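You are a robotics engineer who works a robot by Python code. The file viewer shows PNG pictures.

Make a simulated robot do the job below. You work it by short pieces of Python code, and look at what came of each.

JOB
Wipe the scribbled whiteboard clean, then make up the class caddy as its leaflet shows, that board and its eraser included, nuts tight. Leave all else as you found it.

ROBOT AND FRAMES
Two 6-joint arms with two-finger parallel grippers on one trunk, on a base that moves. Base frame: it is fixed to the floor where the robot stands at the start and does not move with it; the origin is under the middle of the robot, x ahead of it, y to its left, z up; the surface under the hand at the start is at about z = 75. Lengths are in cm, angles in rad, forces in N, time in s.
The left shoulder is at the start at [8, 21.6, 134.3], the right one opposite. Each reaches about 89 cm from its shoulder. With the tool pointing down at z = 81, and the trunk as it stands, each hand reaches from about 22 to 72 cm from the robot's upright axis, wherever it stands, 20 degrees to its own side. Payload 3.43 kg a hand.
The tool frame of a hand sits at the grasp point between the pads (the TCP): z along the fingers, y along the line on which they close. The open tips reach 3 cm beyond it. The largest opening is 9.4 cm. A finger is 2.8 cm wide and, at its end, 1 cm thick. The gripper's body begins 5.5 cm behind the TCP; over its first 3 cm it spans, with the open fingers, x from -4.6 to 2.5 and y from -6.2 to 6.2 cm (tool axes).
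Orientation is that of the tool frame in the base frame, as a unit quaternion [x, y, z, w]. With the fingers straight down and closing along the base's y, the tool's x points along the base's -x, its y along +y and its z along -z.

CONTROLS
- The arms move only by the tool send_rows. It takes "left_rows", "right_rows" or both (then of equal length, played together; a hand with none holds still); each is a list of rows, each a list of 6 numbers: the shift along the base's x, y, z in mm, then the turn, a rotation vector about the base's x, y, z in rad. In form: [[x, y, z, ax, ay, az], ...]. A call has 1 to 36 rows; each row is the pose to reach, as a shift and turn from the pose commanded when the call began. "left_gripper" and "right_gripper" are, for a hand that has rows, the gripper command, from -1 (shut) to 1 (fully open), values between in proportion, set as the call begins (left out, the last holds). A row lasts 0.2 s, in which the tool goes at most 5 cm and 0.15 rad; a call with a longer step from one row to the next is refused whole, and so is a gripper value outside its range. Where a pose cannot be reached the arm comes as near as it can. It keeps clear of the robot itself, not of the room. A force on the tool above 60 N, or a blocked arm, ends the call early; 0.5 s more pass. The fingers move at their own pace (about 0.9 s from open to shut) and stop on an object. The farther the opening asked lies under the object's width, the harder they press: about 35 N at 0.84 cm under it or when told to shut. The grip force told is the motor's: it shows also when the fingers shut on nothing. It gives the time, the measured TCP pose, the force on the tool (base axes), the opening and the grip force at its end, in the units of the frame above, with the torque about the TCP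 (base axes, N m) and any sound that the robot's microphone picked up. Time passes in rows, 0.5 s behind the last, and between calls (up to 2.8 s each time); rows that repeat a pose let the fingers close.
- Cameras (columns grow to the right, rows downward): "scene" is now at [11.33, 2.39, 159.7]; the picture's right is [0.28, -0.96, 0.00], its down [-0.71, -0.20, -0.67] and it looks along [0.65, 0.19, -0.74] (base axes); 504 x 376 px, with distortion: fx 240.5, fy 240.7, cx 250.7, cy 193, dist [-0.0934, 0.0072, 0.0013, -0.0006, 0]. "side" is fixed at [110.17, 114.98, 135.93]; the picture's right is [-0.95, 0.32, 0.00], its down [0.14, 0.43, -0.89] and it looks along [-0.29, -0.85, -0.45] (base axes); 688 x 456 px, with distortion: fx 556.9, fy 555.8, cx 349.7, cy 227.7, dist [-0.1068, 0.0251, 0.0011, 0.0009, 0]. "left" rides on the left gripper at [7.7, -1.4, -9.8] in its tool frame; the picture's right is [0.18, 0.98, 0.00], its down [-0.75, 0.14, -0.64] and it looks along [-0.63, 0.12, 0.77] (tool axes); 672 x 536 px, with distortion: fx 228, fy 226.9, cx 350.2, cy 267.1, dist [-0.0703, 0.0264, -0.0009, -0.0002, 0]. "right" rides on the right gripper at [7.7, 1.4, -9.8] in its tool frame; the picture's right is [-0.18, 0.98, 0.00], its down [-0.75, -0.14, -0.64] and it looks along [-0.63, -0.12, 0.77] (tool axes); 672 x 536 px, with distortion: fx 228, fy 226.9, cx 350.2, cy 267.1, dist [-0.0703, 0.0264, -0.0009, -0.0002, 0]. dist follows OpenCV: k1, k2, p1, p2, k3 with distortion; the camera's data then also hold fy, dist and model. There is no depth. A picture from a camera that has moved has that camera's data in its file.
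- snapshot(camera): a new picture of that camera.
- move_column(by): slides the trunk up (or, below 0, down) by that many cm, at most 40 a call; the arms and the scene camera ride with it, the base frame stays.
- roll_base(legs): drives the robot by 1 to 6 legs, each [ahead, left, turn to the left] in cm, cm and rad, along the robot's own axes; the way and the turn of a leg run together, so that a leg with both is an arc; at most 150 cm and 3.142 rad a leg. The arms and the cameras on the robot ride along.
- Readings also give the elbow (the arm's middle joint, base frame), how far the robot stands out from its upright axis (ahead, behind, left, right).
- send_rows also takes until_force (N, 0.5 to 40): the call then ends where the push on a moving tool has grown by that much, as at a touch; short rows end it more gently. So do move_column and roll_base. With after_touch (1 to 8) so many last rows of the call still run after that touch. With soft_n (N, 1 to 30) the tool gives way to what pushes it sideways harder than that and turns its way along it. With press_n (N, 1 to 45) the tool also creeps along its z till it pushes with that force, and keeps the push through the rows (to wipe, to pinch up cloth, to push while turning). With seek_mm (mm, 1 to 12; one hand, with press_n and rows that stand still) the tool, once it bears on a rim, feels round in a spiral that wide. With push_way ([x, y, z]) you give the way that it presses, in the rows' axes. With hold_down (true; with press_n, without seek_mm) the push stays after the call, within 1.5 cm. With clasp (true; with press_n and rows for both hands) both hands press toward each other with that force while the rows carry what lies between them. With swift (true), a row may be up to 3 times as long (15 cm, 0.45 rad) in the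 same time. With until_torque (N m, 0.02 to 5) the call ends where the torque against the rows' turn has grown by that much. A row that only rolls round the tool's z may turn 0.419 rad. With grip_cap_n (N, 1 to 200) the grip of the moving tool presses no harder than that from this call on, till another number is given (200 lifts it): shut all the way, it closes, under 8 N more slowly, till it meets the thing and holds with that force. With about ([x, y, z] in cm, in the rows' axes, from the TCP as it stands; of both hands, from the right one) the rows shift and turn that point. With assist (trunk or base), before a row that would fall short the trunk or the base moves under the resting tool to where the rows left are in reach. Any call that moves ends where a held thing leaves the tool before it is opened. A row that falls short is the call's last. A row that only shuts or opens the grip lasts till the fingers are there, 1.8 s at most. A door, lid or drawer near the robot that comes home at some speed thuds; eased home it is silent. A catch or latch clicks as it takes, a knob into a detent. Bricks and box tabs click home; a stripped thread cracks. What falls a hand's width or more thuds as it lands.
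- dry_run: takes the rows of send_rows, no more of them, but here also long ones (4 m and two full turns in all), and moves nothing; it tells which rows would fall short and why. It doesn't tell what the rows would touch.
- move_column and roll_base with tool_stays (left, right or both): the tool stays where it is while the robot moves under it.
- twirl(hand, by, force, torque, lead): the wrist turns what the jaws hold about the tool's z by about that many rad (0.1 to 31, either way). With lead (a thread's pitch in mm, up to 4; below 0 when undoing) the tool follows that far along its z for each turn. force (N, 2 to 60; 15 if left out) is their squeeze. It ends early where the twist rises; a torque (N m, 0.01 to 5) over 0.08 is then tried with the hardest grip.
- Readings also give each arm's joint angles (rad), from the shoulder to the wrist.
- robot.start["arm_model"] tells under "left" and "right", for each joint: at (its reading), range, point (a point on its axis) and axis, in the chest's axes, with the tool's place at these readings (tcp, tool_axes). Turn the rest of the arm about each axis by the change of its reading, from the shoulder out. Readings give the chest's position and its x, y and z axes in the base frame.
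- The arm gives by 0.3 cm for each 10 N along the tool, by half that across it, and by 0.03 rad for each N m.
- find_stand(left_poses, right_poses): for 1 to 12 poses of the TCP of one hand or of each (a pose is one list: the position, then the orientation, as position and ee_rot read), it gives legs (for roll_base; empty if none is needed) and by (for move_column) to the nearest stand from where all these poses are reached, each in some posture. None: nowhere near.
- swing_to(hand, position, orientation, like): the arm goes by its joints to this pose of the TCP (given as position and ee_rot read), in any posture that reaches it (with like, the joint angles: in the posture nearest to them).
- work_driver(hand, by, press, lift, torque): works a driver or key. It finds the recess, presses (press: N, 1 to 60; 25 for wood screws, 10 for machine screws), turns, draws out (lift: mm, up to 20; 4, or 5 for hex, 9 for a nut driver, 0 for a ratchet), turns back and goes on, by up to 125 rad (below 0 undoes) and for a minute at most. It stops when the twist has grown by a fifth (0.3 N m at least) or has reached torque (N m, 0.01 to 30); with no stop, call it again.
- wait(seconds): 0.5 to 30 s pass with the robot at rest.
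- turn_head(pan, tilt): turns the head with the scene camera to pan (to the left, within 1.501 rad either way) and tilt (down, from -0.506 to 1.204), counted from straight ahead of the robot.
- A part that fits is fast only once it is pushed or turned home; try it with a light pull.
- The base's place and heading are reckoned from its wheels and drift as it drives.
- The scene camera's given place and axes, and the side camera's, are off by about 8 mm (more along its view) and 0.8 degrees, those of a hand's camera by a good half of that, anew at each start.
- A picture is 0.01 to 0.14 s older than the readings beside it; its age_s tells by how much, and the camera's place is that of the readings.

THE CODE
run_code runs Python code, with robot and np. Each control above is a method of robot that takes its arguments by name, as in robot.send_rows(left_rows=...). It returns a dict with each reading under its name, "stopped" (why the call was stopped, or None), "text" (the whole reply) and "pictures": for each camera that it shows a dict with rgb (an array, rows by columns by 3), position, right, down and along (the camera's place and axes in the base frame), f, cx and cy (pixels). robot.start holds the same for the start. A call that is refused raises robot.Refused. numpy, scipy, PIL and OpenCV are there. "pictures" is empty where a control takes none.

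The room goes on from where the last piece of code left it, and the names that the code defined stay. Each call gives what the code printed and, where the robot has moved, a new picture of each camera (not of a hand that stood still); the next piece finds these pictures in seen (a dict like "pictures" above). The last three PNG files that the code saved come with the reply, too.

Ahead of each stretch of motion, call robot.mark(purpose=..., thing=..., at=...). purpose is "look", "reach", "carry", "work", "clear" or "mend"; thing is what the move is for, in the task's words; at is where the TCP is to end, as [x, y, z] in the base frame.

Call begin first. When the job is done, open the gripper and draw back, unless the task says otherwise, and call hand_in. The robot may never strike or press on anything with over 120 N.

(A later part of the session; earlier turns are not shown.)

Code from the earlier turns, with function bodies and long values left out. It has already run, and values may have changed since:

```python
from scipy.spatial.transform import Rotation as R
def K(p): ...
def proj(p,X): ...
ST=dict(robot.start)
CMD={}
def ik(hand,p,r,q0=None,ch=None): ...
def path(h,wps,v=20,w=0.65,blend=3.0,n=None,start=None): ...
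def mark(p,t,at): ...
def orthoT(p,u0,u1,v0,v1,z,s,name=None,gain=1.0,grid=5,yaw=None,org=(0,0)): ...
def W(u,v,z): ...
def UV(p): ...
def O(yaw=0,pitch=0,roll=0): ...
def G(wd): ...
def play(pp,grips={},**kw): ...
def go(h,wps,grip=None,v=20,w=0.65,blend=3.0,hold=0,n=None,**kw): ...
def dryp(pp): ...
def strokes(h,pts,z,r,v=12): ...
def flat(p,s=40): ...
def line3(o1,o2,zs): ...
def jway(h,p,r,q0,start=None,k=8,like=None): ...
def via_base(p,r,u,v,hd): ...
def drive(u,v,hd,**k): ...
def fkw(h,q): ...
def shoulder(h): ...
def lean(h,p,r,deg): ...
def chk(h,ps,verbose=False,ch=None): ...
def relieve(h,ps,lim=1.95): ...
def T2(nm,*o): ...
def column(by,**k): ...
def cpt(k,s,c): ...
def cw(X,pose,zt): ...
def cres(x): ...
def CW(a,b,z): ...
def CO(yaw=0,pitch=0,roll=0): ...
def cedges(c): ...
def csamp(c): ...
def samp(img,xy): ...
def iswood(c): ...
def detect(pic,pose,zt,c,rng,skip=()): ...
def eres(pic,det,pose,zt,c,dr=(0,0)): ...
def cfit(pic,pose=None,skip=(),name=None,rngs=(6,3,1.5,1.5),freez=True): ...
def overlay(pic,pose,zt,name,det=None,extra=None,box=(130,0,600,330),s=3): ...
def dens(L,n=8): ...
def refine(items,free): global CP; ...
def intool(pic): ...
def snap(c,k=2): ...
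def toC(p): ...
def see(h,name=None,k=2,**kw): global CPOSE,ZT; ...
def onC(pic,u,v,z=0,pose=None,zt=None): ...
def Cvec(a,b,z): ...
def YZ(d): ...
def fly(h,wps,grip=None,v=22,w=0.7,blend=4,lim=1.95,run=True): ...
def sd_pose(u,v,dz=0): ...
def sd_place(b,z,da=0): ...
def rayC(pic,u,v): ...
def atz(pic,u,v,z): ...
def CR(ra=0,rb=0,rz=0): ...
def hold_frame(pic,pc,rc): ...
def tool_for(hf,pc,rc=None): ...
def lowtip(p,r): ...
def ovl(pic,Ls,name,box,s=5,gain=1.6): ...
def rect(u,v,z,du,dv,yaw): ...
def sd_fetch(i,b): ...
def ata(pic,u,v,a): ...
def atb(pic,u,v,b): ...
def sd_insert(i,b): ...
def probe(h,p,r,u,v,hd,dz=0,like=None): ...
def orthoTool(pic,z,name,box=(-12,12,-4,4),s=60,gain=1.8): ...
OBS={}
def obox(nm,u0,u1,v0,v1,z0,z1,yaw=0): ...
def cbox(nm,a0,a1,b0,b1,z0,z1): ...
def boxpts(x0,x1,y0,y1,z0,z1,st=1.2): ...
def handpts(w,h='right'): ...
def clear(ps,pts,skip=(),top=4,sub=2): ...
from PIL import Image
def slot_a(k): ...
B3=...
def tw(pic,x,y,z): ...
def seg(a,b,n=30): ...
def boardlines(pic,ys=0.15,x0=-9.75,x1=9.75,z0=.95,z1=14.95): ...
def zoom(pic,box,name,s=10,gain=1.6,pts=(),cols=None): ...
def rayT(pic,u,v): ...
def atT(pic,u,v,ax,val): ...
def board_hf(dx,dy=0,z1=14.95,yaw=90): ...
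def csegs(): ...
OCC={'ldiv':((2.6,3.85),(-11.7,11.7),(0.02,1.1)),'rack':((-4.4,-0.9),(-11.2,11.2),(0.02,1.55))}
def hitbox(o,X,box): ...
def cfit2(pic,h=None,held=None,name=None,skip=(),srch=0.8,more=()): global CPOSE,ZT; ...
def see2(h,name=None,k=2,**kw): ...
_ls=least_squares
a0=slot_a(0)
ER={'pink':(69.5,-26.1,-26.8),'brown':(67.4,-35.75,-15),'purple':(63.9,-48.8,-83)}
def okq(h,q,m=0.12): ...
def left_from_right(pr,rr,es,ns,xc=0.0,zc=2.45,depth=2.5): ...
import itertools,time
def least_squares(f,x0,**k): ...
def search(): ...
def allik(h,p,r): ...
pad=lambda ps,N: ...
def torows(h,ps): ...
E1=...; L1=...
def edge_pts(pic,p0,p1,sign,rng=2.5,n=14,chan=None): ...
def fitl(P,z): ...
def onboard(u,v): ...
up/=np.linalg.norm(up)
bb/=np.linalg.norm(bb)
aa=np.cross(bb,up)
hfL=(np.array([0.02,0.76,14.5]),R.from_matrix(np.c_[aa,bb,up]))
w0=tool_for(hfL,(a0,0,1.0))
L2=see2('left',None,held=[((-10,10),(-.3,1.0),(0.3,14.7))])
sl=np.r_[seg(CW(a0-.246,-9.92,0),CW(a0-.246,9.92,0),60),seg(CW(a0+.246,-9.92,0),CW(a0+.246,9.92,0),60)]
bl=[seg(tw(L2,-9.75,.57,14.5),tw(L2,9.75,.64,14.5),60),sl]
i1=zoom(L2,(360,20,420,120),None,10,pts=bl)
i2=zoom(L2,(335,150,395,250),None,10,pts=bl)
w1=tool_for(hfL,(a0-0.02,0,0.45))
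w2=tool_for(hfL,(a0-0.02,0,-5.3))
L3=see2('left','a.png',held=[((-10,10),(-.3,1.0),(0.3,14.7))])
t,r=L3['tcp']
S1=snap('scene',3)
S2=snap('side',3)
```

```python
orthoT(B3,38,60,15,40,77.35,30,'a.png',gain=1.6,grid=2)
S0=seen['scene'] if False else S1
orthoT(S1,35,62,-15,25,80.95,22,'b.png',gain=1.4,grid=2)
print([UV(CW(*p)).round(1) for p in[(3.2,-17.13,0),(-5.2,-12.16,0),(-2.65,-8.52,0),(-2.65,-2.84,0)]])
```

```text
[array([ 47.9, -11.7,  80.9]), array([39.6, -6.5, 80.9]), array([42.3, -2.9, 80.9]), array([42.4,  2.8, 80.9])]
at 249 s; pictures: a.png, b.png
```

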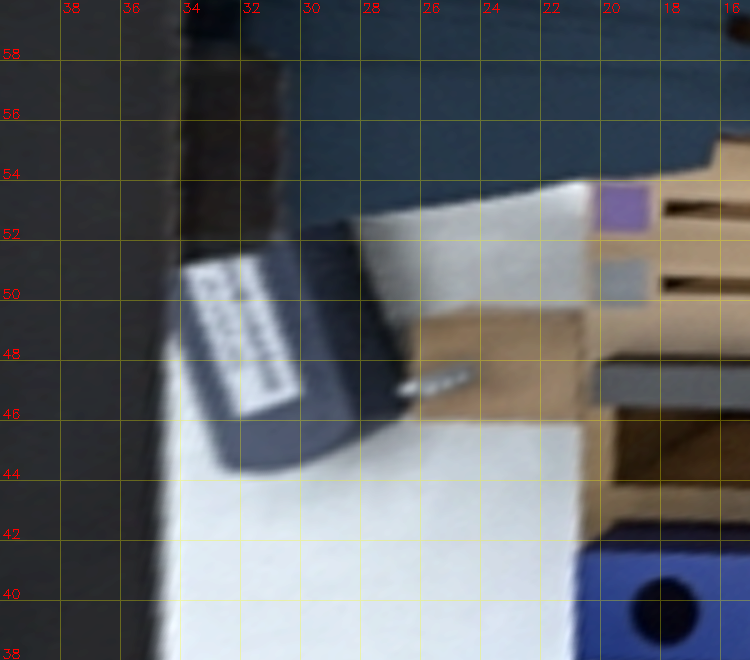

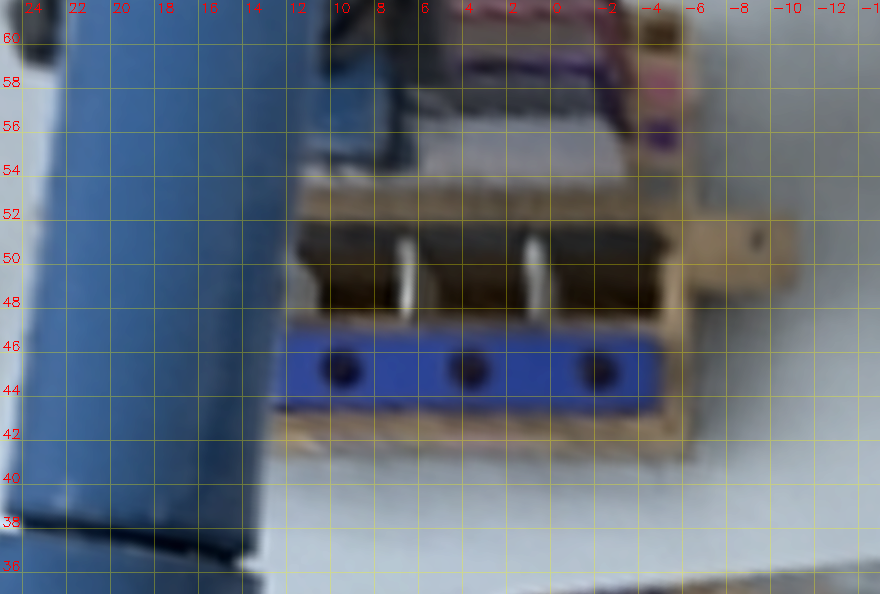

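```python
OCC['plain']=((a0-.55,a0+.55),(-9.95,9.95),(-1,9.1))
ER['purple']=(63.83,-48.7,96); EB=(49.25,32.1,20)
obox('e_blue',EB[0]-5.1,EB[0]+5.1,EB[1]-2.5,EB[1]+2.5,75.05,77.4,20)
phi=40
def blue_pick(EB,phi):
    d=W(np.cos(np.radians(EB[2])),np.sin(np.radians(EB[2])),0); rp=O(EB[2],phi); tip=W(EB[0],EB[1],76.35)-3.0*d
    return tip-3*rp.apply([0,0,1]),rp
pk,rp=blue_pick(EB,phi); pre=pk-6.5*rp.apply([0,0,1])+[0,0,1.5]
p0,r0=CMD['left']; st=(p0+[0,0,4.3],r0)
qL=np.array(ST['left_joint angles'])
w_a=jway('left',pre,rp,qL,start=(W(49,16,96),O(-70,5)),k=4,like=np.array([0.35,-0.15,0,1.2,0.5,-0.4,-0.7]))
pa=path('left',[(W(49,16,96),O(-70,5))]+w_a,22,0.7,3,start=st)
clear(pa,handpts(6.6,'left'))
rq=CO(0,90-phi,180); zq=rq.apply([0,0,1]); plc=CW(1.32,8.52,3.1)-3*zq
qk,_=ik('left',pk,rp,np.array([0.35,-0.15,0,1.2,0.5,-0.4,-0.7])); print(qk.round(2),[q.round(2).tolist() for q in allik('left',plc+[0,0,8],rq)])
w_b=jway('left',plc+[0,0,8],rq,qk,start=(pk+[0,0,6],rp),k=8,like=np.array([-0.07,-0.45,0,1.7,0.4,-0.45,2.6]))
pb=path('left',[(pk+[0,0,6],rp)]+w_b,20,0.7,2,start=(pk,rp))
allp=[st]+pa[::2]+[(pre,rp),(pk,rp)]+pb[::2]+[(plc+[0,0,8],rq),(plc,rq)]
print(len(pa),len(pb),len(allp)); dryp({'left':allp})
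```

```text
joints [-0.09 -0.02  0.    1.77  0.09 -1.74 -1.4 ] -> [ 0.47 -0.35  0.    1.57  0.45 -0.62 -0.69]
clear [('s_pink', (1.68, 0)), ('s_purple', (1.82, 0)), ('stud1', (2.32, 12)), ('s_plain', (2.68, 3))]
[ 0.4  -0.15  0.    1.17  0.56 -0.41 -0.78] [[-0.05, -0.53, 0.0, 1.89, -2.76, 0.54, -0.5], [-0.05, -0.53, 0.0, 1.89, 0.39, -0.54, 2.64]]
joints [ 0.4  -0.25  0.    1.48  0.38 -0.6  -0.58] -> [-0.05 -0.53  0.    1.89  0.39 -0.54  2.64]
17 25 27
dry 27 every row is in reach
at 249 s; pictures: scene, side
```

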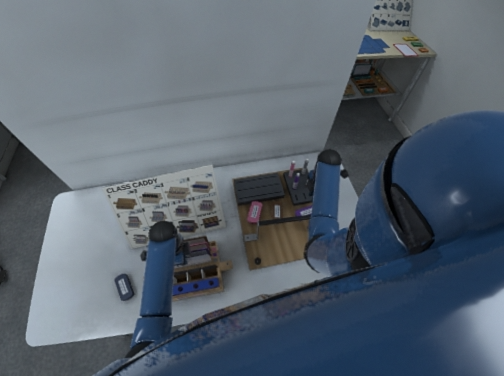

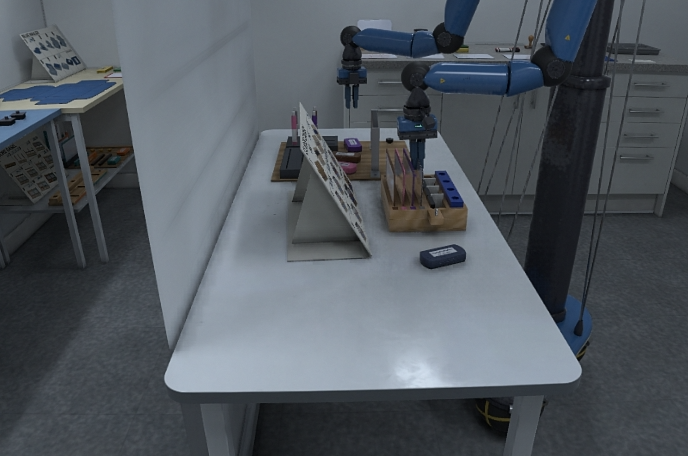

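```python
def epick(k,off=0.7,flip=False):
    u,v,yw=ER[k]; r_=O(yw); return W(u,v,79.35)+off*r_.apply([1,0,0]),r_
obox('e_purple',63.83-5.15,63.83+5.15,-48.7-2.45,-48.7+2.45,75.75,78.1,96)
pgr,rgr=epick('purple'); print(UV(pgr))
pr=path('right',[(pgr+[0,0,7],rgr),(pgr,rgr)],8,0.5,2); c=clear(pr[4:],handpts(6.2),top=5)
mark('clear','wiped whiteboard',st[0])
ps=[CMD['left']]*3+path('left',[st],12,0.5,0)
r=play({'left':ps},{'left':G(1.35)})
pa=path('left',[(W(49,16,96),O(-70,5))]+w_a,22,0.7,3)
N=max(len(pa),len(pr)); pr=[CMD['right']]*(N-len(pr))+pr
if c>0.4 and dryp({'left':pad(pa,N),'right':pr}):
    mark('reach','wiping eraser',pk)
    r=play({'left':pad(pa,N),'right':pr},{'left':G(6.8),'right':G(6.2)})
    L4=snap('left',2); E2=snap('right',2)
    orthoT(L4,40,58,24,40,77.35,45,'a.png',gain=1.4,grid=1)
```

```text
[ 63.903 -49.396  79.35 ]
clear [('tray', (0.55, 6)), ('e_purple', (0.65, 6)), ('block', (0.79, 6)), ('table', (1.3, 6)), ('hlegR', (1.57, 2))]
left t 251.1 uvz [51.13  5.28 94.83] F [ 0.4 -0.4  0.3] T [0.   0.   0.02] w 1.36 g 0.0 q [-0.43  0.08  0.    1.63  0.01 -1.77 -1.45] chest z 150.39 stop None
dry 17 every row is in reach
left t 254.8 uvz [40.88 28.82 85.09] F [0.2 0.9 0. ] T [-0.01  0.01  0.  ] w 6.84 g 0.1 q [ 0.47 -0.35  0.    1.58  0.46 -0.62 -0.71] chest z 150.39 stop None
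right t 254.8 uvz [ 63.96 -49.62  79.19] F [ 0.6 -0.   0.3] T [ 0.    0.03 -0.01] w 6.2 g 0.2 q [ 0.75  0.36  0.    0.74  0.   -1.1  -2.14] chest z 150.39 stop None
at 255 s; pictures: scene, right, left, side, a.png
```

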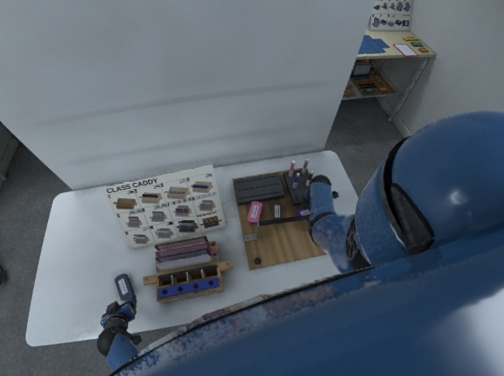

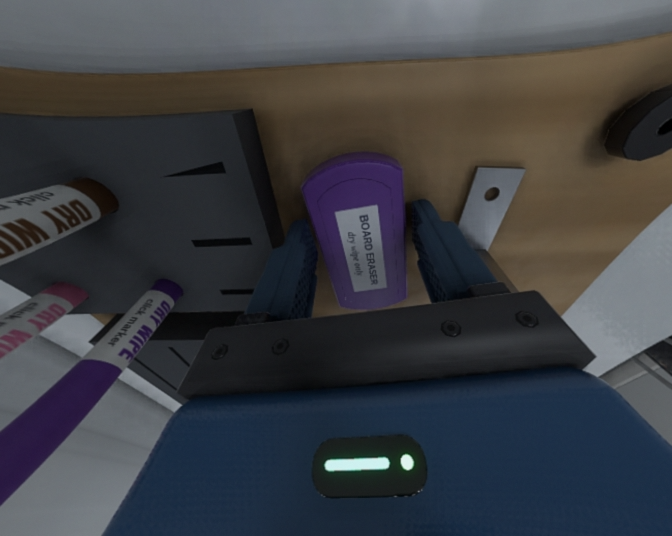

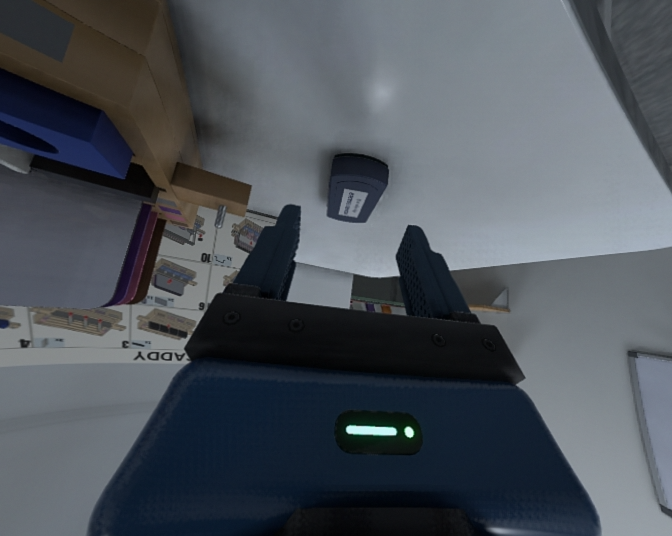

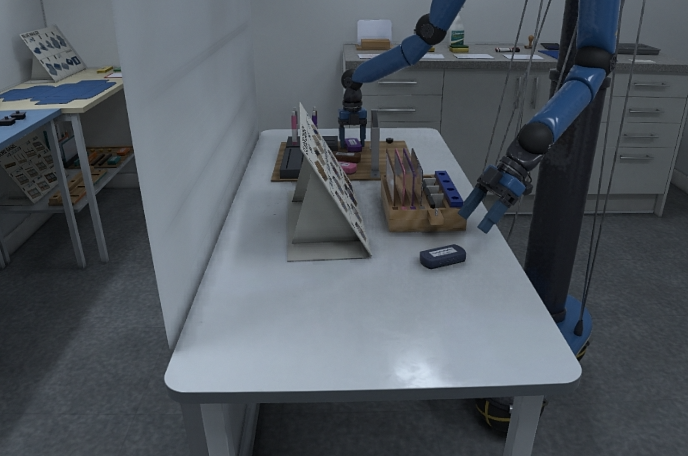

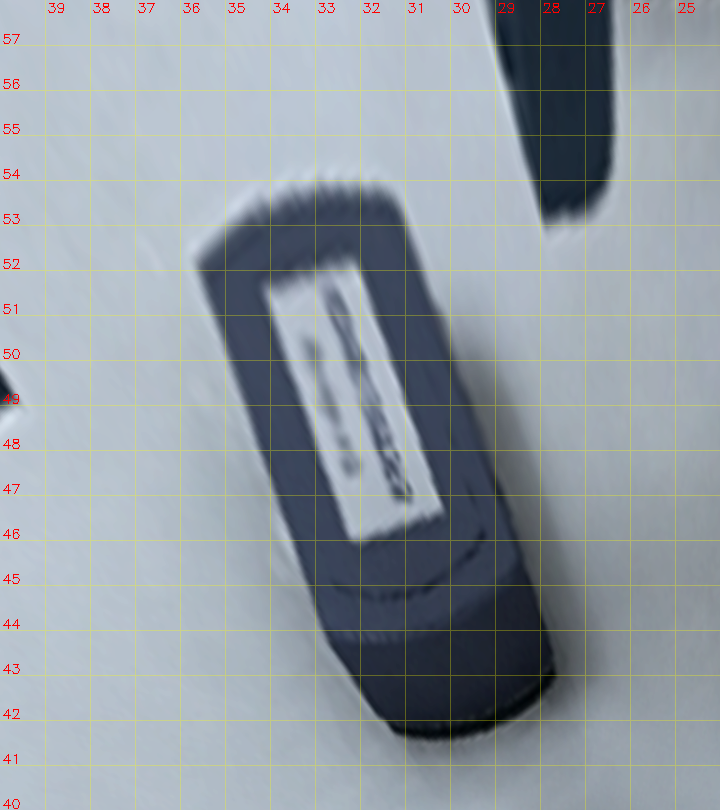

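```python
EB=(49.15,32.15,19.8); pk,rp=blue_pick(EB,phi)
r=go('left',[(pk-2.0*rp.apply([0,0,1]),rp),(pk,rp)],v=10,blend=1.5)
L5=snap('left',2)
r=play({'left':[CMD['left']]*3,'right':[CMD['right']]*3},{'left':-1,'right':-1})
L6=snap('left',2); E3=snap('right',2)
print(UV(L6['tcp'][0]),UV(E3['tcp'][0]))
i1=zoom(L6,(250,100,470,320),None,3,gain=2); i2=zoom(E3,(250,110,470,330),None,3)
Image.fromarray(np.hstack([i1,i2])).save('a.png')
```

```text
left t 256.3 uvz [44.52 30.41 78.76] F [-1.2  0.1  0.5] T [-0.04  0.02 -0.01] w 6.84 g 0.0 q [ 0.4  -0.15  0.    1.18  0.56 -0.42 -0.78] chest z 150.39 stop None
left t 257.7 uvz [44.53 30.37 78.75] F [-0.6  0.5  1.7] T [0.01 0.04 0.01] w 4.87 g 35.3 q [ 0.4  -0.15  0.    1.18  0.54 -0.42 -0.76] chest z 150.39 stop None
right t 257.7 uvz [ 63.92 -49.58  79.34] F [ 0.4 -0.1  0.3] T [-0.01  0.02 -0.04] w 4.9 g 35.5 q [ 0.75  0.35  0.    0.74  0.   -1.1  -2.14] chest z 150.39 stop None
[44.513 30.421 78.704] [ 63.926 -49.494  79.26 ]
at 258 s; pictures: scene, right, left, side, a.png
```

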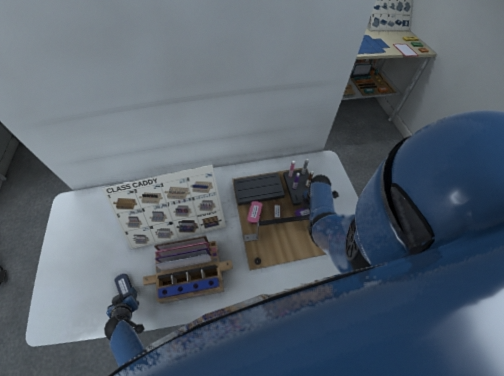

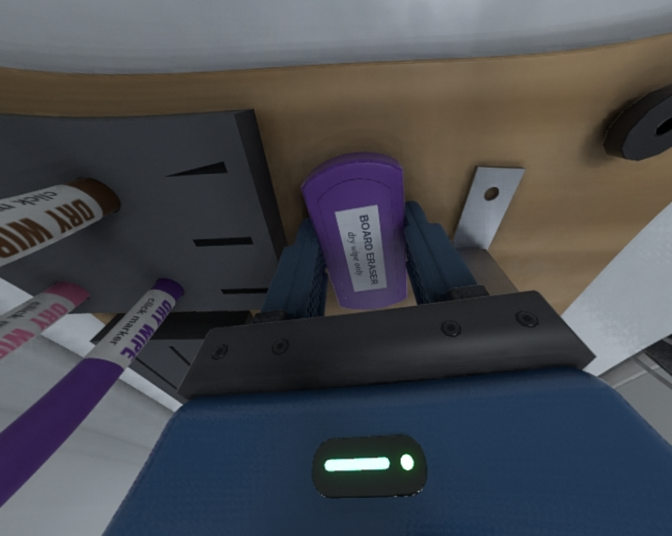

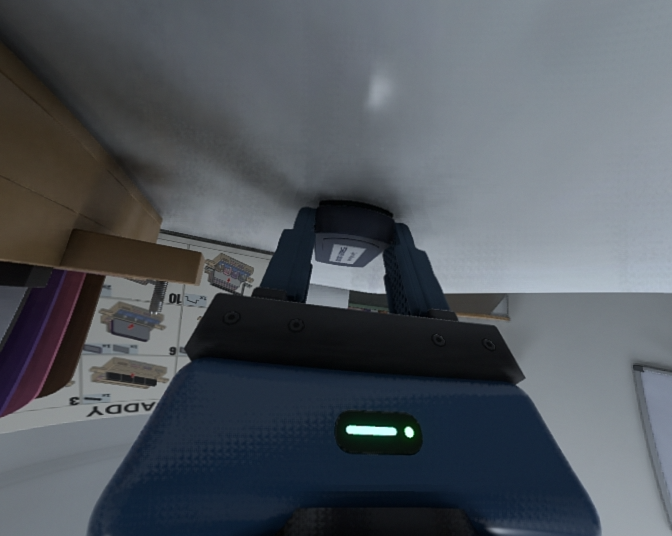

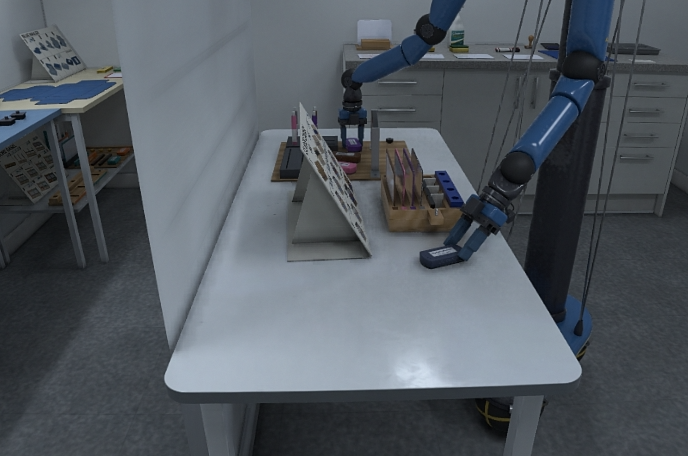

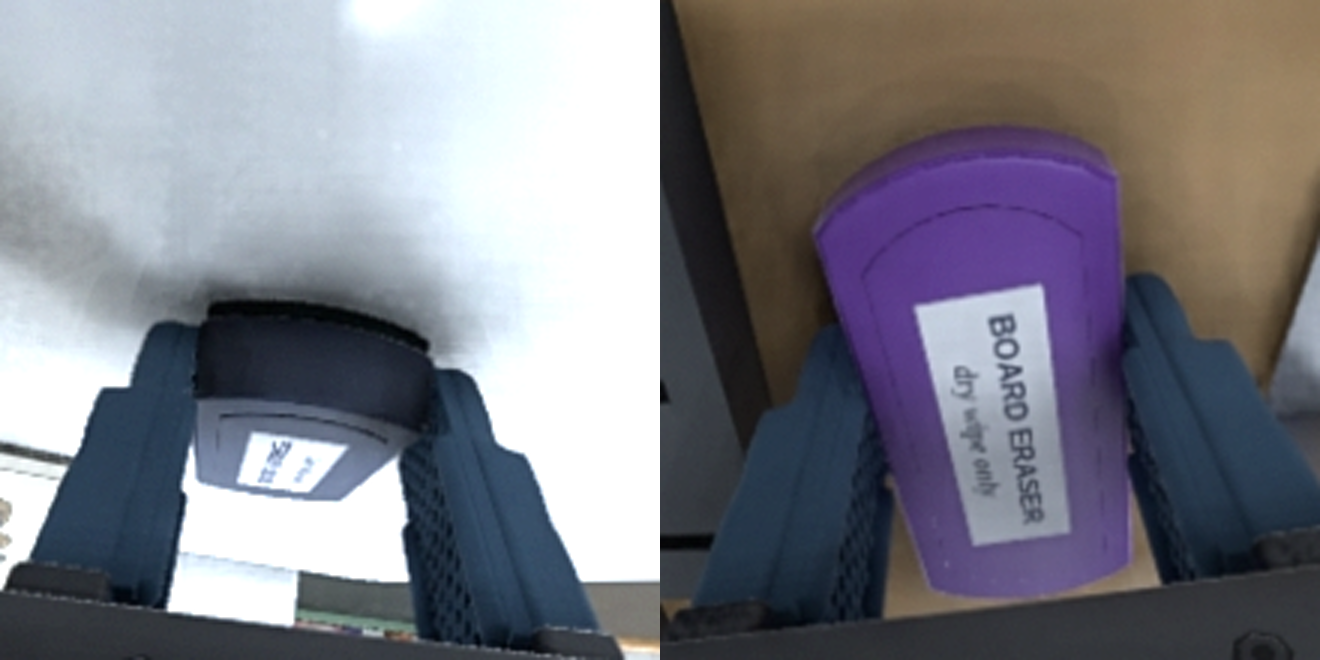

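```python
d=W(np.cos(np.radians(EB[2])),np.sin(np.radians(EB[2])),0); t,r=L6['tcp']
rE=R.from_matrix(np.c_[[0,0,-1],np.cross(-d,[0,0,-1]),-d])
hfB=(r.inv().apply(W(EB[0],EB[1],76.2)+5.15*d-t),r.inv()*rE); hfB[0][1]=0; print(hfB[0])
EP=hfB[0]+hfB[1].apply(boxpts(-1.15,1.15,-2.5,2.5,0,10.3,0.7))
del OBS['e_blue']; del OBS['e_purple']
hov=tool_for(hfB,(1.2,8.52,2.6)); print(toC(hov[0]),UV(hov[1].apply([0,0,1])),UV(hov[1].apply([1,0,0])))
p0,r0=CMD['left']; qL=np.array(ST['left_joint angles'])
s1=(p0+[0,0,5]-1.5*d,r0); e1_=(hov[0]+Cvec(-1.5,1.5,1.5),hov[1])
w_b=[s1]+jway('left',*e1_,qL,start=s1,k=8,like=np.array([-0.07,-0.5,0,1.9,0.4,-0.5,2.6]))+[hov]
pb=path('left',w_b,20,0.72,2)
clear(pb[1:-2],EP); clear(pb[1:],handpts(4.9,'left')); print(len(pb))
qi1=np.array([-0.53,-0.04,0,1.52,0,-1.48,1.8]); qr0=np.array(ST['right_joint angles'])
for (u,v,z),yaw,pit in itertools.product([(48,-14,96),(50,-17,97),(46,-11,95)],(75,85,95),(15,30,40)):
    rr=O(yaw,pit); pr_=W(u,v,z); q,e=ik('right',pr_,rr,qr0); pl_,rl=left_from_right(pr_,rr,-1,1,xc=-0.7); ql,el=ik('left',pl_,rl,np.array([-0.26,0.03,0,1.24,1.31,-1.52,2.8]))
    print((u,v,z),yaw,pit,q.round(2),round(e,1),ql.round(2),round(el,1),UV(pl_).round(0))
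```

```text
[-6.149  0.     8.393]
[-1.304  8.557 12.699] [ 0.767 -0.025 -0.641] [ 0.64  -0.017  0.768]
joints [ 0.42 -0.27  0.    1.47  0.42 -0.57 -0.64] -> [ 0.1  -0.57  0.    1.95  0.56 -0.62  2.4 ]
clear [('div', (0.6, 19)), ('rack', (0.66, 19)), ('ears', (0.87, 15)), ('stud1', (1.49, 18))]
clear [('ears', (3.0, 3)), ('stud1', (3.32, 5)), ('rack', (3.89, 13)), ('div', (3.91, 13))]
25
(48, -14, 96) 75 15 [-0.22 -0.34  0.    2.05  0.19 -1.53 -0.8 ] 0.0 [-0.27  0.27  0.    0.9   1.22 -1.71  2.68] 0.0 [50. -8. 95.]
(48, -14, 96) 75 30 [-0.04 -0.42  0.    2.04  0.44 -1.34 -1.03] 0.0 [-0.32  0.16  0.    1.27  1.02 -1.7   2.91] 0.0 [50. -8. 97.]
(48, -14, 96) 75 40 [ 0.09 -0.46  0.    2.    0.65 -1.26 -1.23] 0.0 [-0.37  0.13  0.    1.43  0.87 -1.7   3.  ] 0.5 [50. -8. 98.]
(48, -14, 96) 85 15 [-0.19 -0.31  0.    2.03  0.22 -1.58 -0.99] 0.0 [-0.24  0.11  0.    1.11  1.28 -1.6   2.77] 0.0 [49. -7. 95.]
(48, -14, 96) 85 30 [-0.   -0.38  0.    2.01  0.49 -1.45 -1.21] 0.0 [-0.3   0.04  0.    1.42  1.05 -1.58  3.  ] 0.2 [49. -7. 97.]
(48, -14, 96) 85 40 [ 0.13 -0.4   0.    1.96  0.68 -1.41 -1.39] 0.0 [-0.33  0.03  0.    1.51  0.93 -1.58  3.  ] 2.4 [49. -8. 98.]
(48, -14, 96) 95 15 [-0.18 -0.29  0.    2.01  0.24 -1.63 -1.17] 0.0 [-0.24 -0.03  0.    1.27  1.33 -1.45  2.84] 0.0 [47. -7. 95.]
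(48, -14, 96) 95 30 [ 0.02 -0.33  0.    1.98  0.51 -1.55 -1.38] 0.0 [-0.28 -0.07  0.    1.5   1.1  -1.43  3.  ] 1.5 [47. -7. 97.]
(48, -14, 96) 95 40 [ 0.14 -0.33  0.    1.92  0.7  -1.55 -1.52] 0.0 [-0.3  -0.08  0.    1.58  0.99 -1.44  3.  ] 4.0 [47. -8. 98.]
(50, -17, 97) 75 15 [-0.07 -0.32  0.    2.07  0.21 -1.6  -0.94] 0.0 [-0.34  0.33  0.    0.85  1.25 -1.65  2.7 ] 0.0 [ 52. -11.  96.]
(50, -17, 97) 75 30 [ 0.12 -0.39  0.    2.05  0.48 -1.45 -1.16] 0.0 [-0.39  0.22  0.    1.23  1.03 -1.64  2.95] 0.0 [ 52. -11.  98.]
(50, -17, 97) 75 40 [ 0.25 -0.41  0.    2.01  0.67 -1.4  -1.33] 0.0 [-0.43  0.2   0.    1.35  0.89 -1.66  3.  ] 1.3 [ 52. -11.  99.]
(50, -17, 97) 85 15 [-0.05 -0.29  0.    2.05  0.24 -1.64 -1.12] 0.0 [-0.32  0.16  0.    1.08  1.31 -1.53  2.81] 0.0 [ 51. -10.  96.]
(50, -17, 97) 85 30 [ 0.15 -0.34  0.    2.02  0.51 -1.55 -1.32] 0.0 [-0.37  0.1   0.    1.35  1.08 -1.52  3.  ] 1.0 [ 51. -10.  98.]
(50, -17, 97) 85 40 [ 0.27 -0.35  0.    1.96  0.69 -1.54 -1.47] 0.0 [-0.39  0.1   0.    1.43  0.95 -1.54  3.  ] 3.3 [ 51. -11.  99.]
(50, -17, 97) 95 15 [-0.04 -0.27  0.    2.03  0.26 -1.69 -1.3 ] 0.0 [-0.33  0.02  0.    1.26  1.35 -1.37  2.89] 0.0 [ 49. -10.  96.]
(50, -17, 97) 95 30 [ 0.16 -0.29  0.    1.98  0.53 -1.66 -1.48] 0.0 [-0.36 -0.01  0.    1.44  1.14 -1.37  3.  ] 2.4 [ 49. -10.  98.]
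(50, -17, 97) 95 40 [ 0.27 -0.29  0.    1.91  0.7  -1.66 -1.59] 0.0 [-0.38 -0.02  0.    1.51  1.02 -1.38  3.  ] 5.0 [ 49. -11.  99.]
(46, -11, 95) 75 15 [-0.37 -0.34  0.    2.02  0.16 -1.47 -0.66] 0.0 [-0.19  0.22  0.    0.93  1.18 -1.77  2.63] 0.0 [48. -5. 94.]
(46, -11, 95) 75 30 [-0.22 -0.44  0.    2.02  0.39 -1.23 -0.88] 0.0 [-0.24  0.11  0.    1.31  1.   -1.75  2.85] 0.0 [48. -5. 96.]
(46, -11, 95) 75 40 [-0.1  -0.48  0.    1.98  0.61 -1.12 -1.09] 0.0 [-0.3   0.07  0.    1.49  0.86 -1.75  2.97] 0.0 [48. -5. 97.]
(46, -11, 95) 85 15 [-0.34 -0.32  0.    2.    0.2  -1.51 -0.85] 0.0 [-0.16  0.07  0.    1.12  1.25 -1.67  2.73] 0.0 [47. -4. 94.]
(46, -11, 95) 85 30 [-0.16 -0.4   0.    2.    0.46 -1.34 -1.08] 0.0 [-0.21 -0.01  0.    1.45  1.03 -1.64  2.95] 0.0 [47. -4. 96.]
(46, -11, 95) 85 40 [-0.04 -0.43  0.    1.95  0.66 -1.28 -1.28] 0.0 [-0.26 -0.04  0.    1.58  0.9  -1.64  3.  ] 1.3 [47. -5. 97.]
(46, -11, 95) 95 15 [-0.32 -0.3   0.    1.99  0.23 -1.56 -1.04] 0.0 [-0.14 -0.06  0.    1.28  1.31 -1.53  2.79] 0.0 [45. -4. 94.]
(46, -11, 95) 95 30 [-0.13 -0.35  0.    1.96  0.5  -1.45 -1.27] 0.0 [-0.2  -0.13  0.    1.56  1.06 -1.5   3.  ] 0.5 [45. -4. 96.]
(46, -11, 95) 95 40 [-0.   -0.37  0.    1.91  0.69 -1.42 -1.43] 0.0 [-0.23 -0.14  0.    1.64  0.95 -1.5   3.  ] 2.8 [45. -5. 97.]
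at 258 s; pictures: none, as the robot has not moved
```

```python
s1=(p0+[0,0,7]-2.0*d,r0); e1_=(hov[0]+Cvec(-2.0,2.0,4.0),hov[1])
w_b=[s1]+jway('left',*e1_,qL,start=s1,k=8,like=np.array([-0.07,-0.5,0,1.9,0.4,-0.5,2.6]))+[hov]
pb=path('left',w_b,20,0.72,2)
c1=clear(pb[2:-2],EP); clear(pb[1:],handpts(4.9,'left')); print(len(pb))
HO=(W(48,-14,97),O(85,15))
q0_,r0_=CMD['right']
wr=[(np.r_[q0_[:2],96.5],r0_),(W(56,-33,98),O(91,6)),HO]
pr=relieve('right',path('right',wr,16,0.6,3))
ERP=boxpts(-5.9,4.5,-2.5,2.5,1.2,3.6,0.8)
c2=clear(pr[2:],ERP); clear(pr[1:],handpts(4.9)); print(len(pr))
N=max(len(pb),len(pr))
if c1>1.5 and c2>1.5 and dryp({'left':pad(pb,N),'right':pad(pr,N)}):
    mark('carry','wiping eraser',tool_for(hfB,(1.32,8.52,-5))[0])
    r=play({'left':pad(pb,N),'right':pad(pr,N)})
    L7=snap('left',2); E4=snap('right',2)
    Image.fromarray(L7['rgb'].astype(np.uint8)).resize((1344,1072),Image.LANCZOS).save('c.png')
```

```text
joints [ 0.43 -0.31  0.    1.56  0.39 -0.63 -0.61] -> [ 0.14 -0.6   0.    2.04  0.56 -0.7   2.4 ]
clear [('div', (2.91, 18)), ('ears', (2.92, 15)), ('stud1', (2.95, 16)), ('rack', (2.98, 18))]
clear [('table', (4.04, 0)), ('ears', (4.31, 0)), ('s_plain', (4.62, 24)), ('stud1', (4.74, 5))]
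26
clear [('hbar', (2.94, 3)), ('hlegR', (3.47, 3)), ('block', (4.18, 0)), ('hlegL', (4.57, 12))]
clear [('hlegR', (1.61, 0)), ('hbar', (1.69, 1)), ('block', (1.98, 0)), ('tray', (3.52, 0))]
20
dry 26 every row is in reach
left t 263.4 uvz [44.   14.1  93.66] F [-0.2  0.3 -0.7] T [ 0.01 -0.02  0.02] w 4.87 g 35.4 q [-0.04 -0.54  0.    1.89  0.41 -0.54  2.61] chest z 150.39 stop None
right t 263.4 uvz [ 47.89 -14.04  97.1 ] F [-0.  -0.2 -0.6] T [ 0.   -0.01  0.03] w 4.9 g 34.9 q [-0.19 -0.31  0.    2.07  0.22 -1.61 -0.99] chest z 150.39 stop None
at 263 s; pictures: scene, right, left, side, c.png
```

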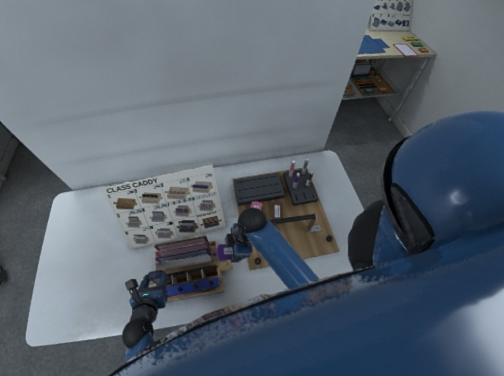

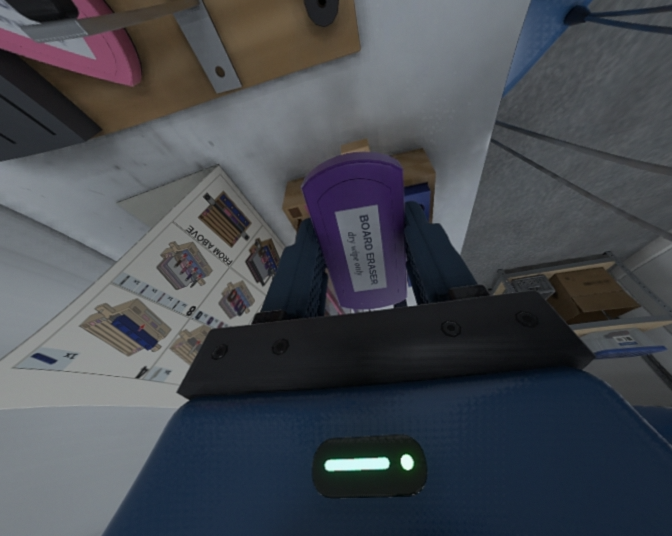

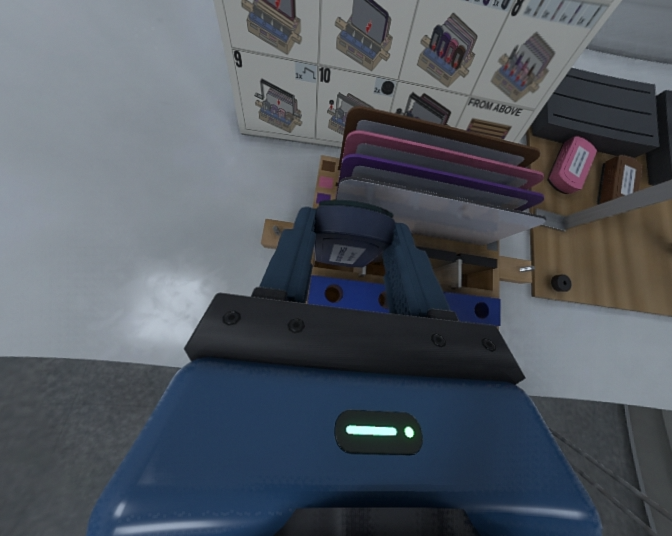

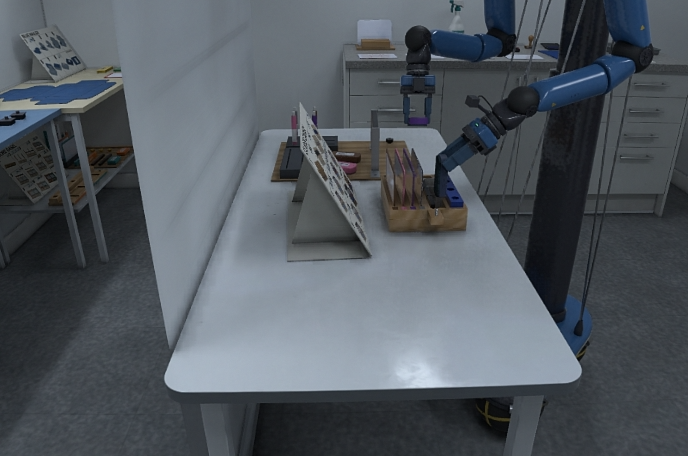

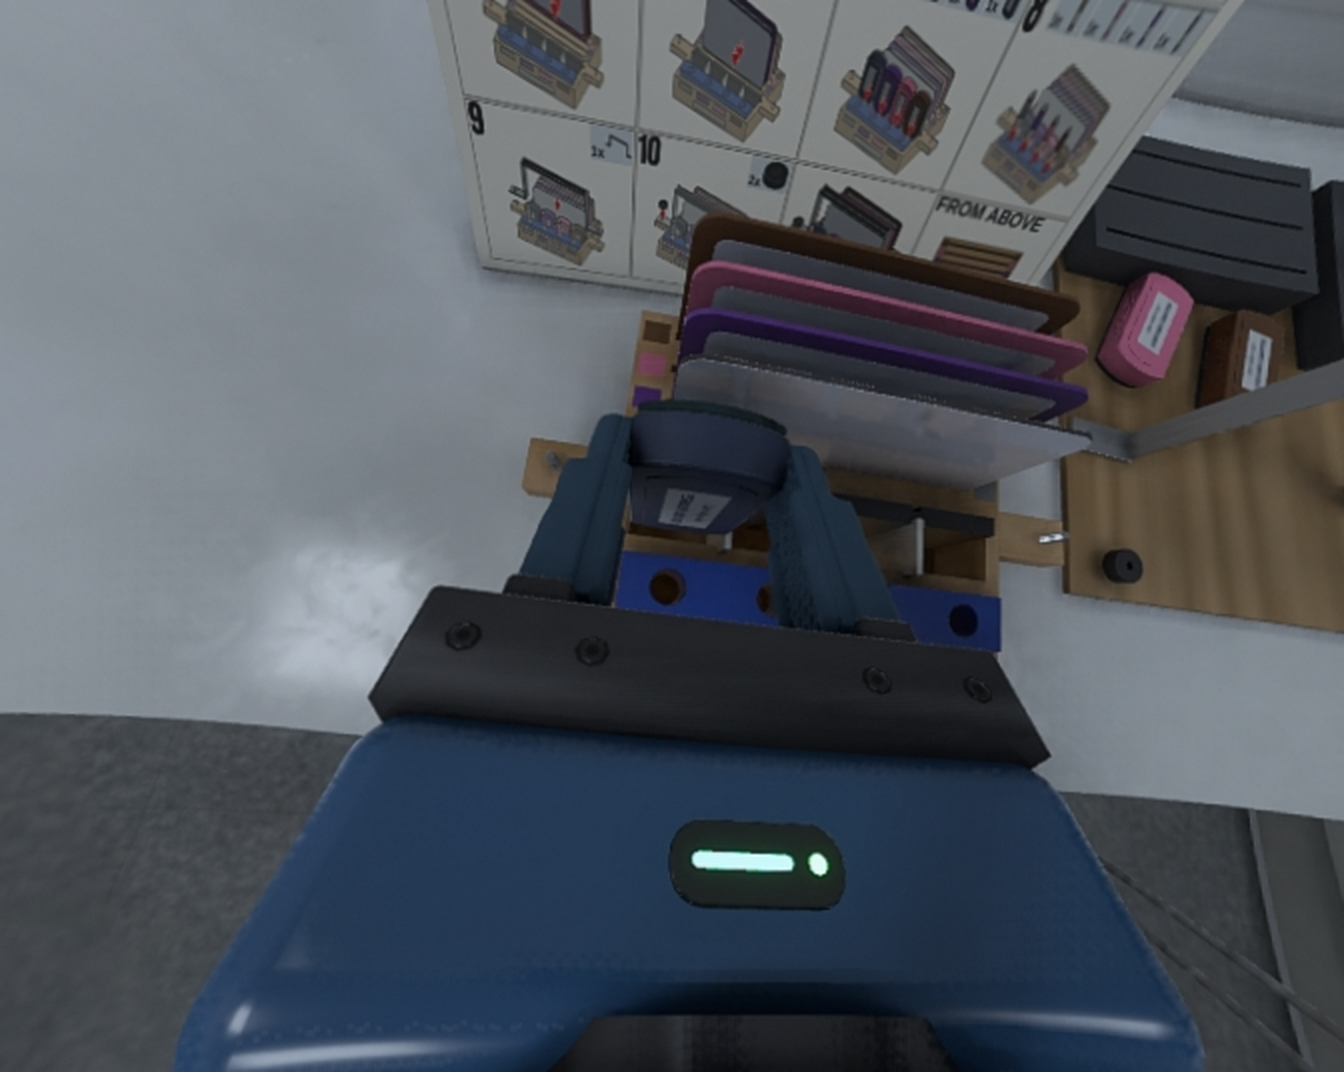

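```python
lo,hi=EP.min(0),EP.max(0)
cfit2(L7,'left',[((-7.5,2.2),(-2.6,2.6),(0.5,9.6))],'a.png')
def er_outline(pic,hf,th=2.3,L=10.3,w=2.47,sag=0.85):
    t,r=pic['tcp']; bb=np.linspace(-w,w,21); out=[]
    for a in(-th/2,th/2):
        P=np.r_[np.c_[np.full(21,a),bb,sag*(bb/w)**2],np.c_[np.full(21,a),bb,L-sag*(bb/w)**2],seg((a,-w,sag),(a,-w,L-sag),15),seg((a,w,sag),(a,w,L-sag),15)]
        out.append(t+r.apply(hf[0]+hf[1].apply(P)))
    return out
t,r=L7['tcp']; print('bottom',toC(t+r.apply(hfB[0])).round(2),np.degrees((CR().inv()*r*hfB[1]).as_rotvec()).round(2))
pk_=np.array([CW(*p) for p in np.r_[seg((0,-11,0),(0,11.17,0),80),seg((0,11.17,0),(2.6,11.17,0),10)]])
zoom(L7,(290,185,420,310),'b.png',8,gain=2.2,pts=er_outline(L7,hfB)+[pk_])
```

```text
caddy [45.32  5.65 -1.58] 80.98 moved [ 0.17  0.11 -0.08  0.08] n 93 of 109 med 0.2 sd [0.012 0.009 0.049 0.016]
tcp in caddy [-1.53  8.44 12.67] rot [-76.02   2.08 162.96]
bottom [0.95 8.45 2.56] [0.24 0.12 0.08]
at 263 s; pictures: a.png, b.png
```

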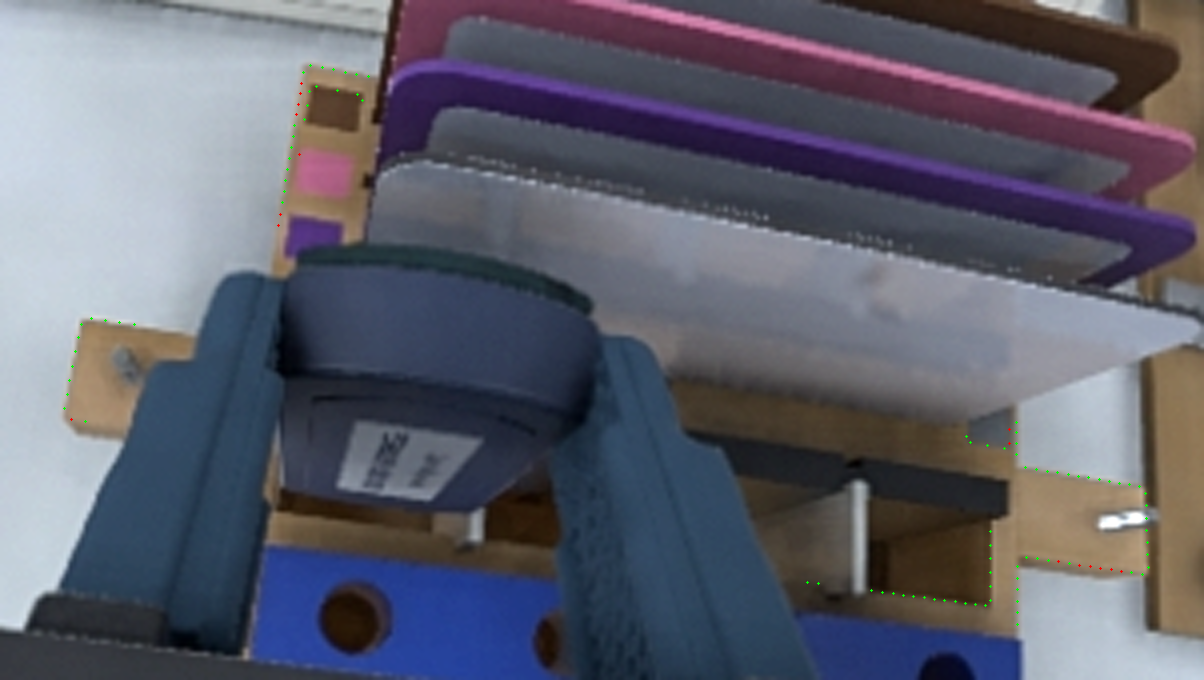

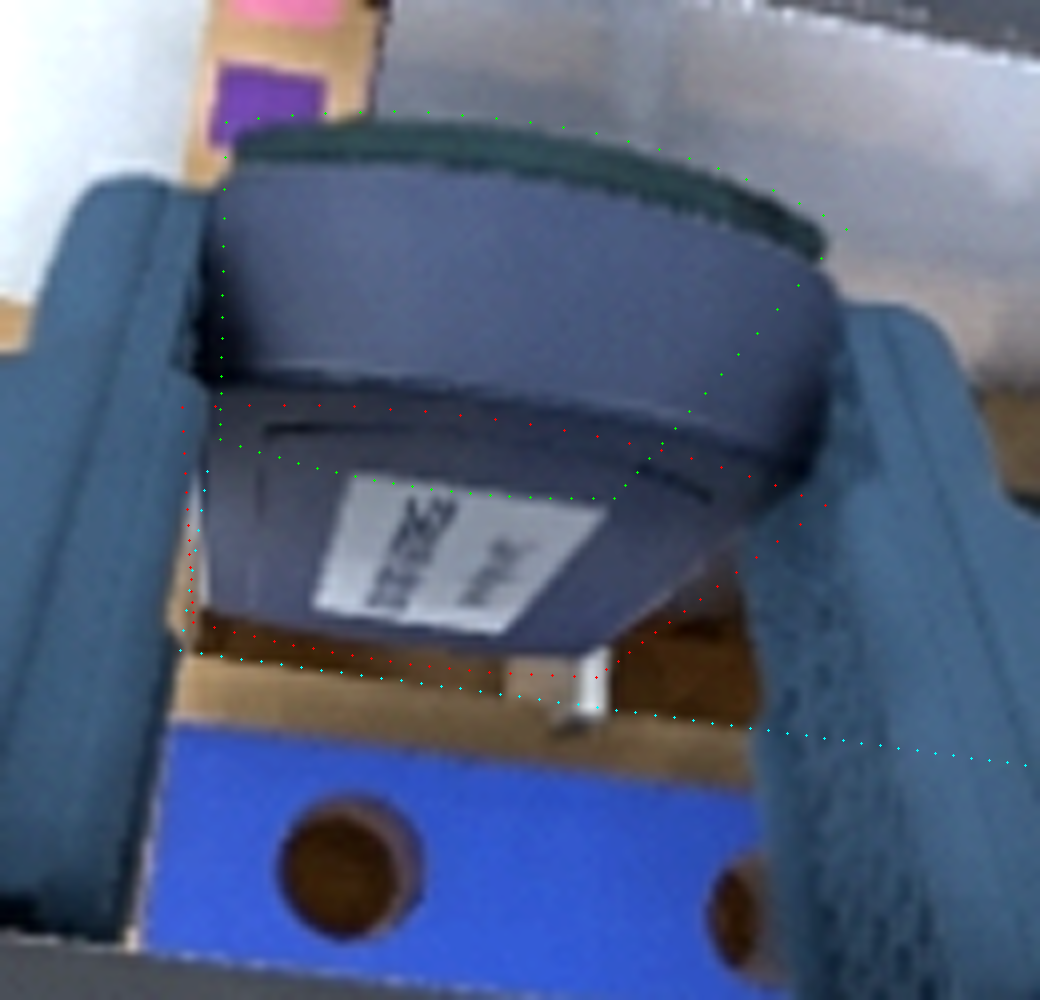

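```python
def labelfit(pic,hf,px,th=2.3,L=10.3):
    t,r=pic['tcp']; px=np.array(px,float)
    M=np.array([[-th/2,1.12,L/2+2.97],[-th/2,-1.12,L/2+2.97],[-th/2,-1.12,L/2-2.97],[-th/2,1.12,L/2-2.97]])
    c=np.array([0,0,L-2])
    def f(x):
        P=c+R.from_rotvec(x[3:6]).apply(M-c)+x[:3]
        return np.r_[(proj(pic,t+r.apply(hf[0]+hf[1].apply(P)))-px).ravel()/0.4,x[3:6]/0.02,x[:3]/0.3]
    s=_ls(f,np.zeros(6)+1e-3); return s.x,s.fun[:8]*0.4
px=(np.array([(355,474),(608,507),(500,634),(313,606)])+.5)/8-.5+[290,185]
x,res=labelfit(L7,hfB,px); print(x[:3].round(2),np.degrees(x[3:]).round(2),res.round(2))
```

```text
[ 0.22 -0.02 -0.49] [0.2  0.07 0.38] [-0.36 -0.24  0.35  0.28  0.16 -0.18 -0.14  0.15]
at 263 s; pictures: none, as the robot has not moved
```

```python
w1=tool_for(hfB,(1.25,8.56,1.7)); w2=tool_for(hfB,(1.25,8.56,-5.5))
ps=path('left',[w1,w2],4,0.2,0); clear(ps,handpts(4.9,'left'),skip=('div',))
r=go('left',[w1,w2],v=4,w=0.2,blend=0,until_force=4)
L8=see2('left','a.png',held=[((-7.5,2.2),(-2.6,2.6),(0.5,9.6))]); t,r=L8['tcp']; print('bottom',toC(t+r.apply(hfB[0])).round(2),np.degrees((CR().inv()*r*hfB[1]).as_rotvec()).round(2))
zoom(L8,(290,185,420,310),'b.png',8,gain=2.2,pts=er_outline(L8,hfB))
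```

```text
clear [('rack', (0.87, 12)), ('caddy', (1.62, 12)), ('ears', (2.08, 12)), ('s_plain', (3.48, 4))]
left t 267.3 uvz [44.23 14.35 86.36] F [0.2 0.1 0.7] T [-0.02 -0.03  0.  ] w 4.87 g 35.0 q [-0.03 -0.44  0.    1.59  0.68 -0.35  2.31] chest z 150.38 stop stopped in row 13 (left hand): the force on the tool changed by as much as was asked; the commanded pose now lies on the row's line, as far along as the tool got
  | stopped in row 13 (left hand): the force on the tool changed by as much as was asked; the commanded pose now lies on the row's line, as far along as the tool got
caddy [45.27  5.65 -1.59] 80.89 moved [-0.05  0.01 -0.   -0.09] n 177 of 183 med 0.24 sd [0.006 0.005 0.029 0.008]
tcp in caddy [-1.22  8.71  5.42] rot [-76.69   2.5  162.7 ]
bottom [ 1.35  8.67 -4.66] [-0.02 -0.34  0.03]
at 267 s; pictures: scene, left, side, a.png, b.png
```

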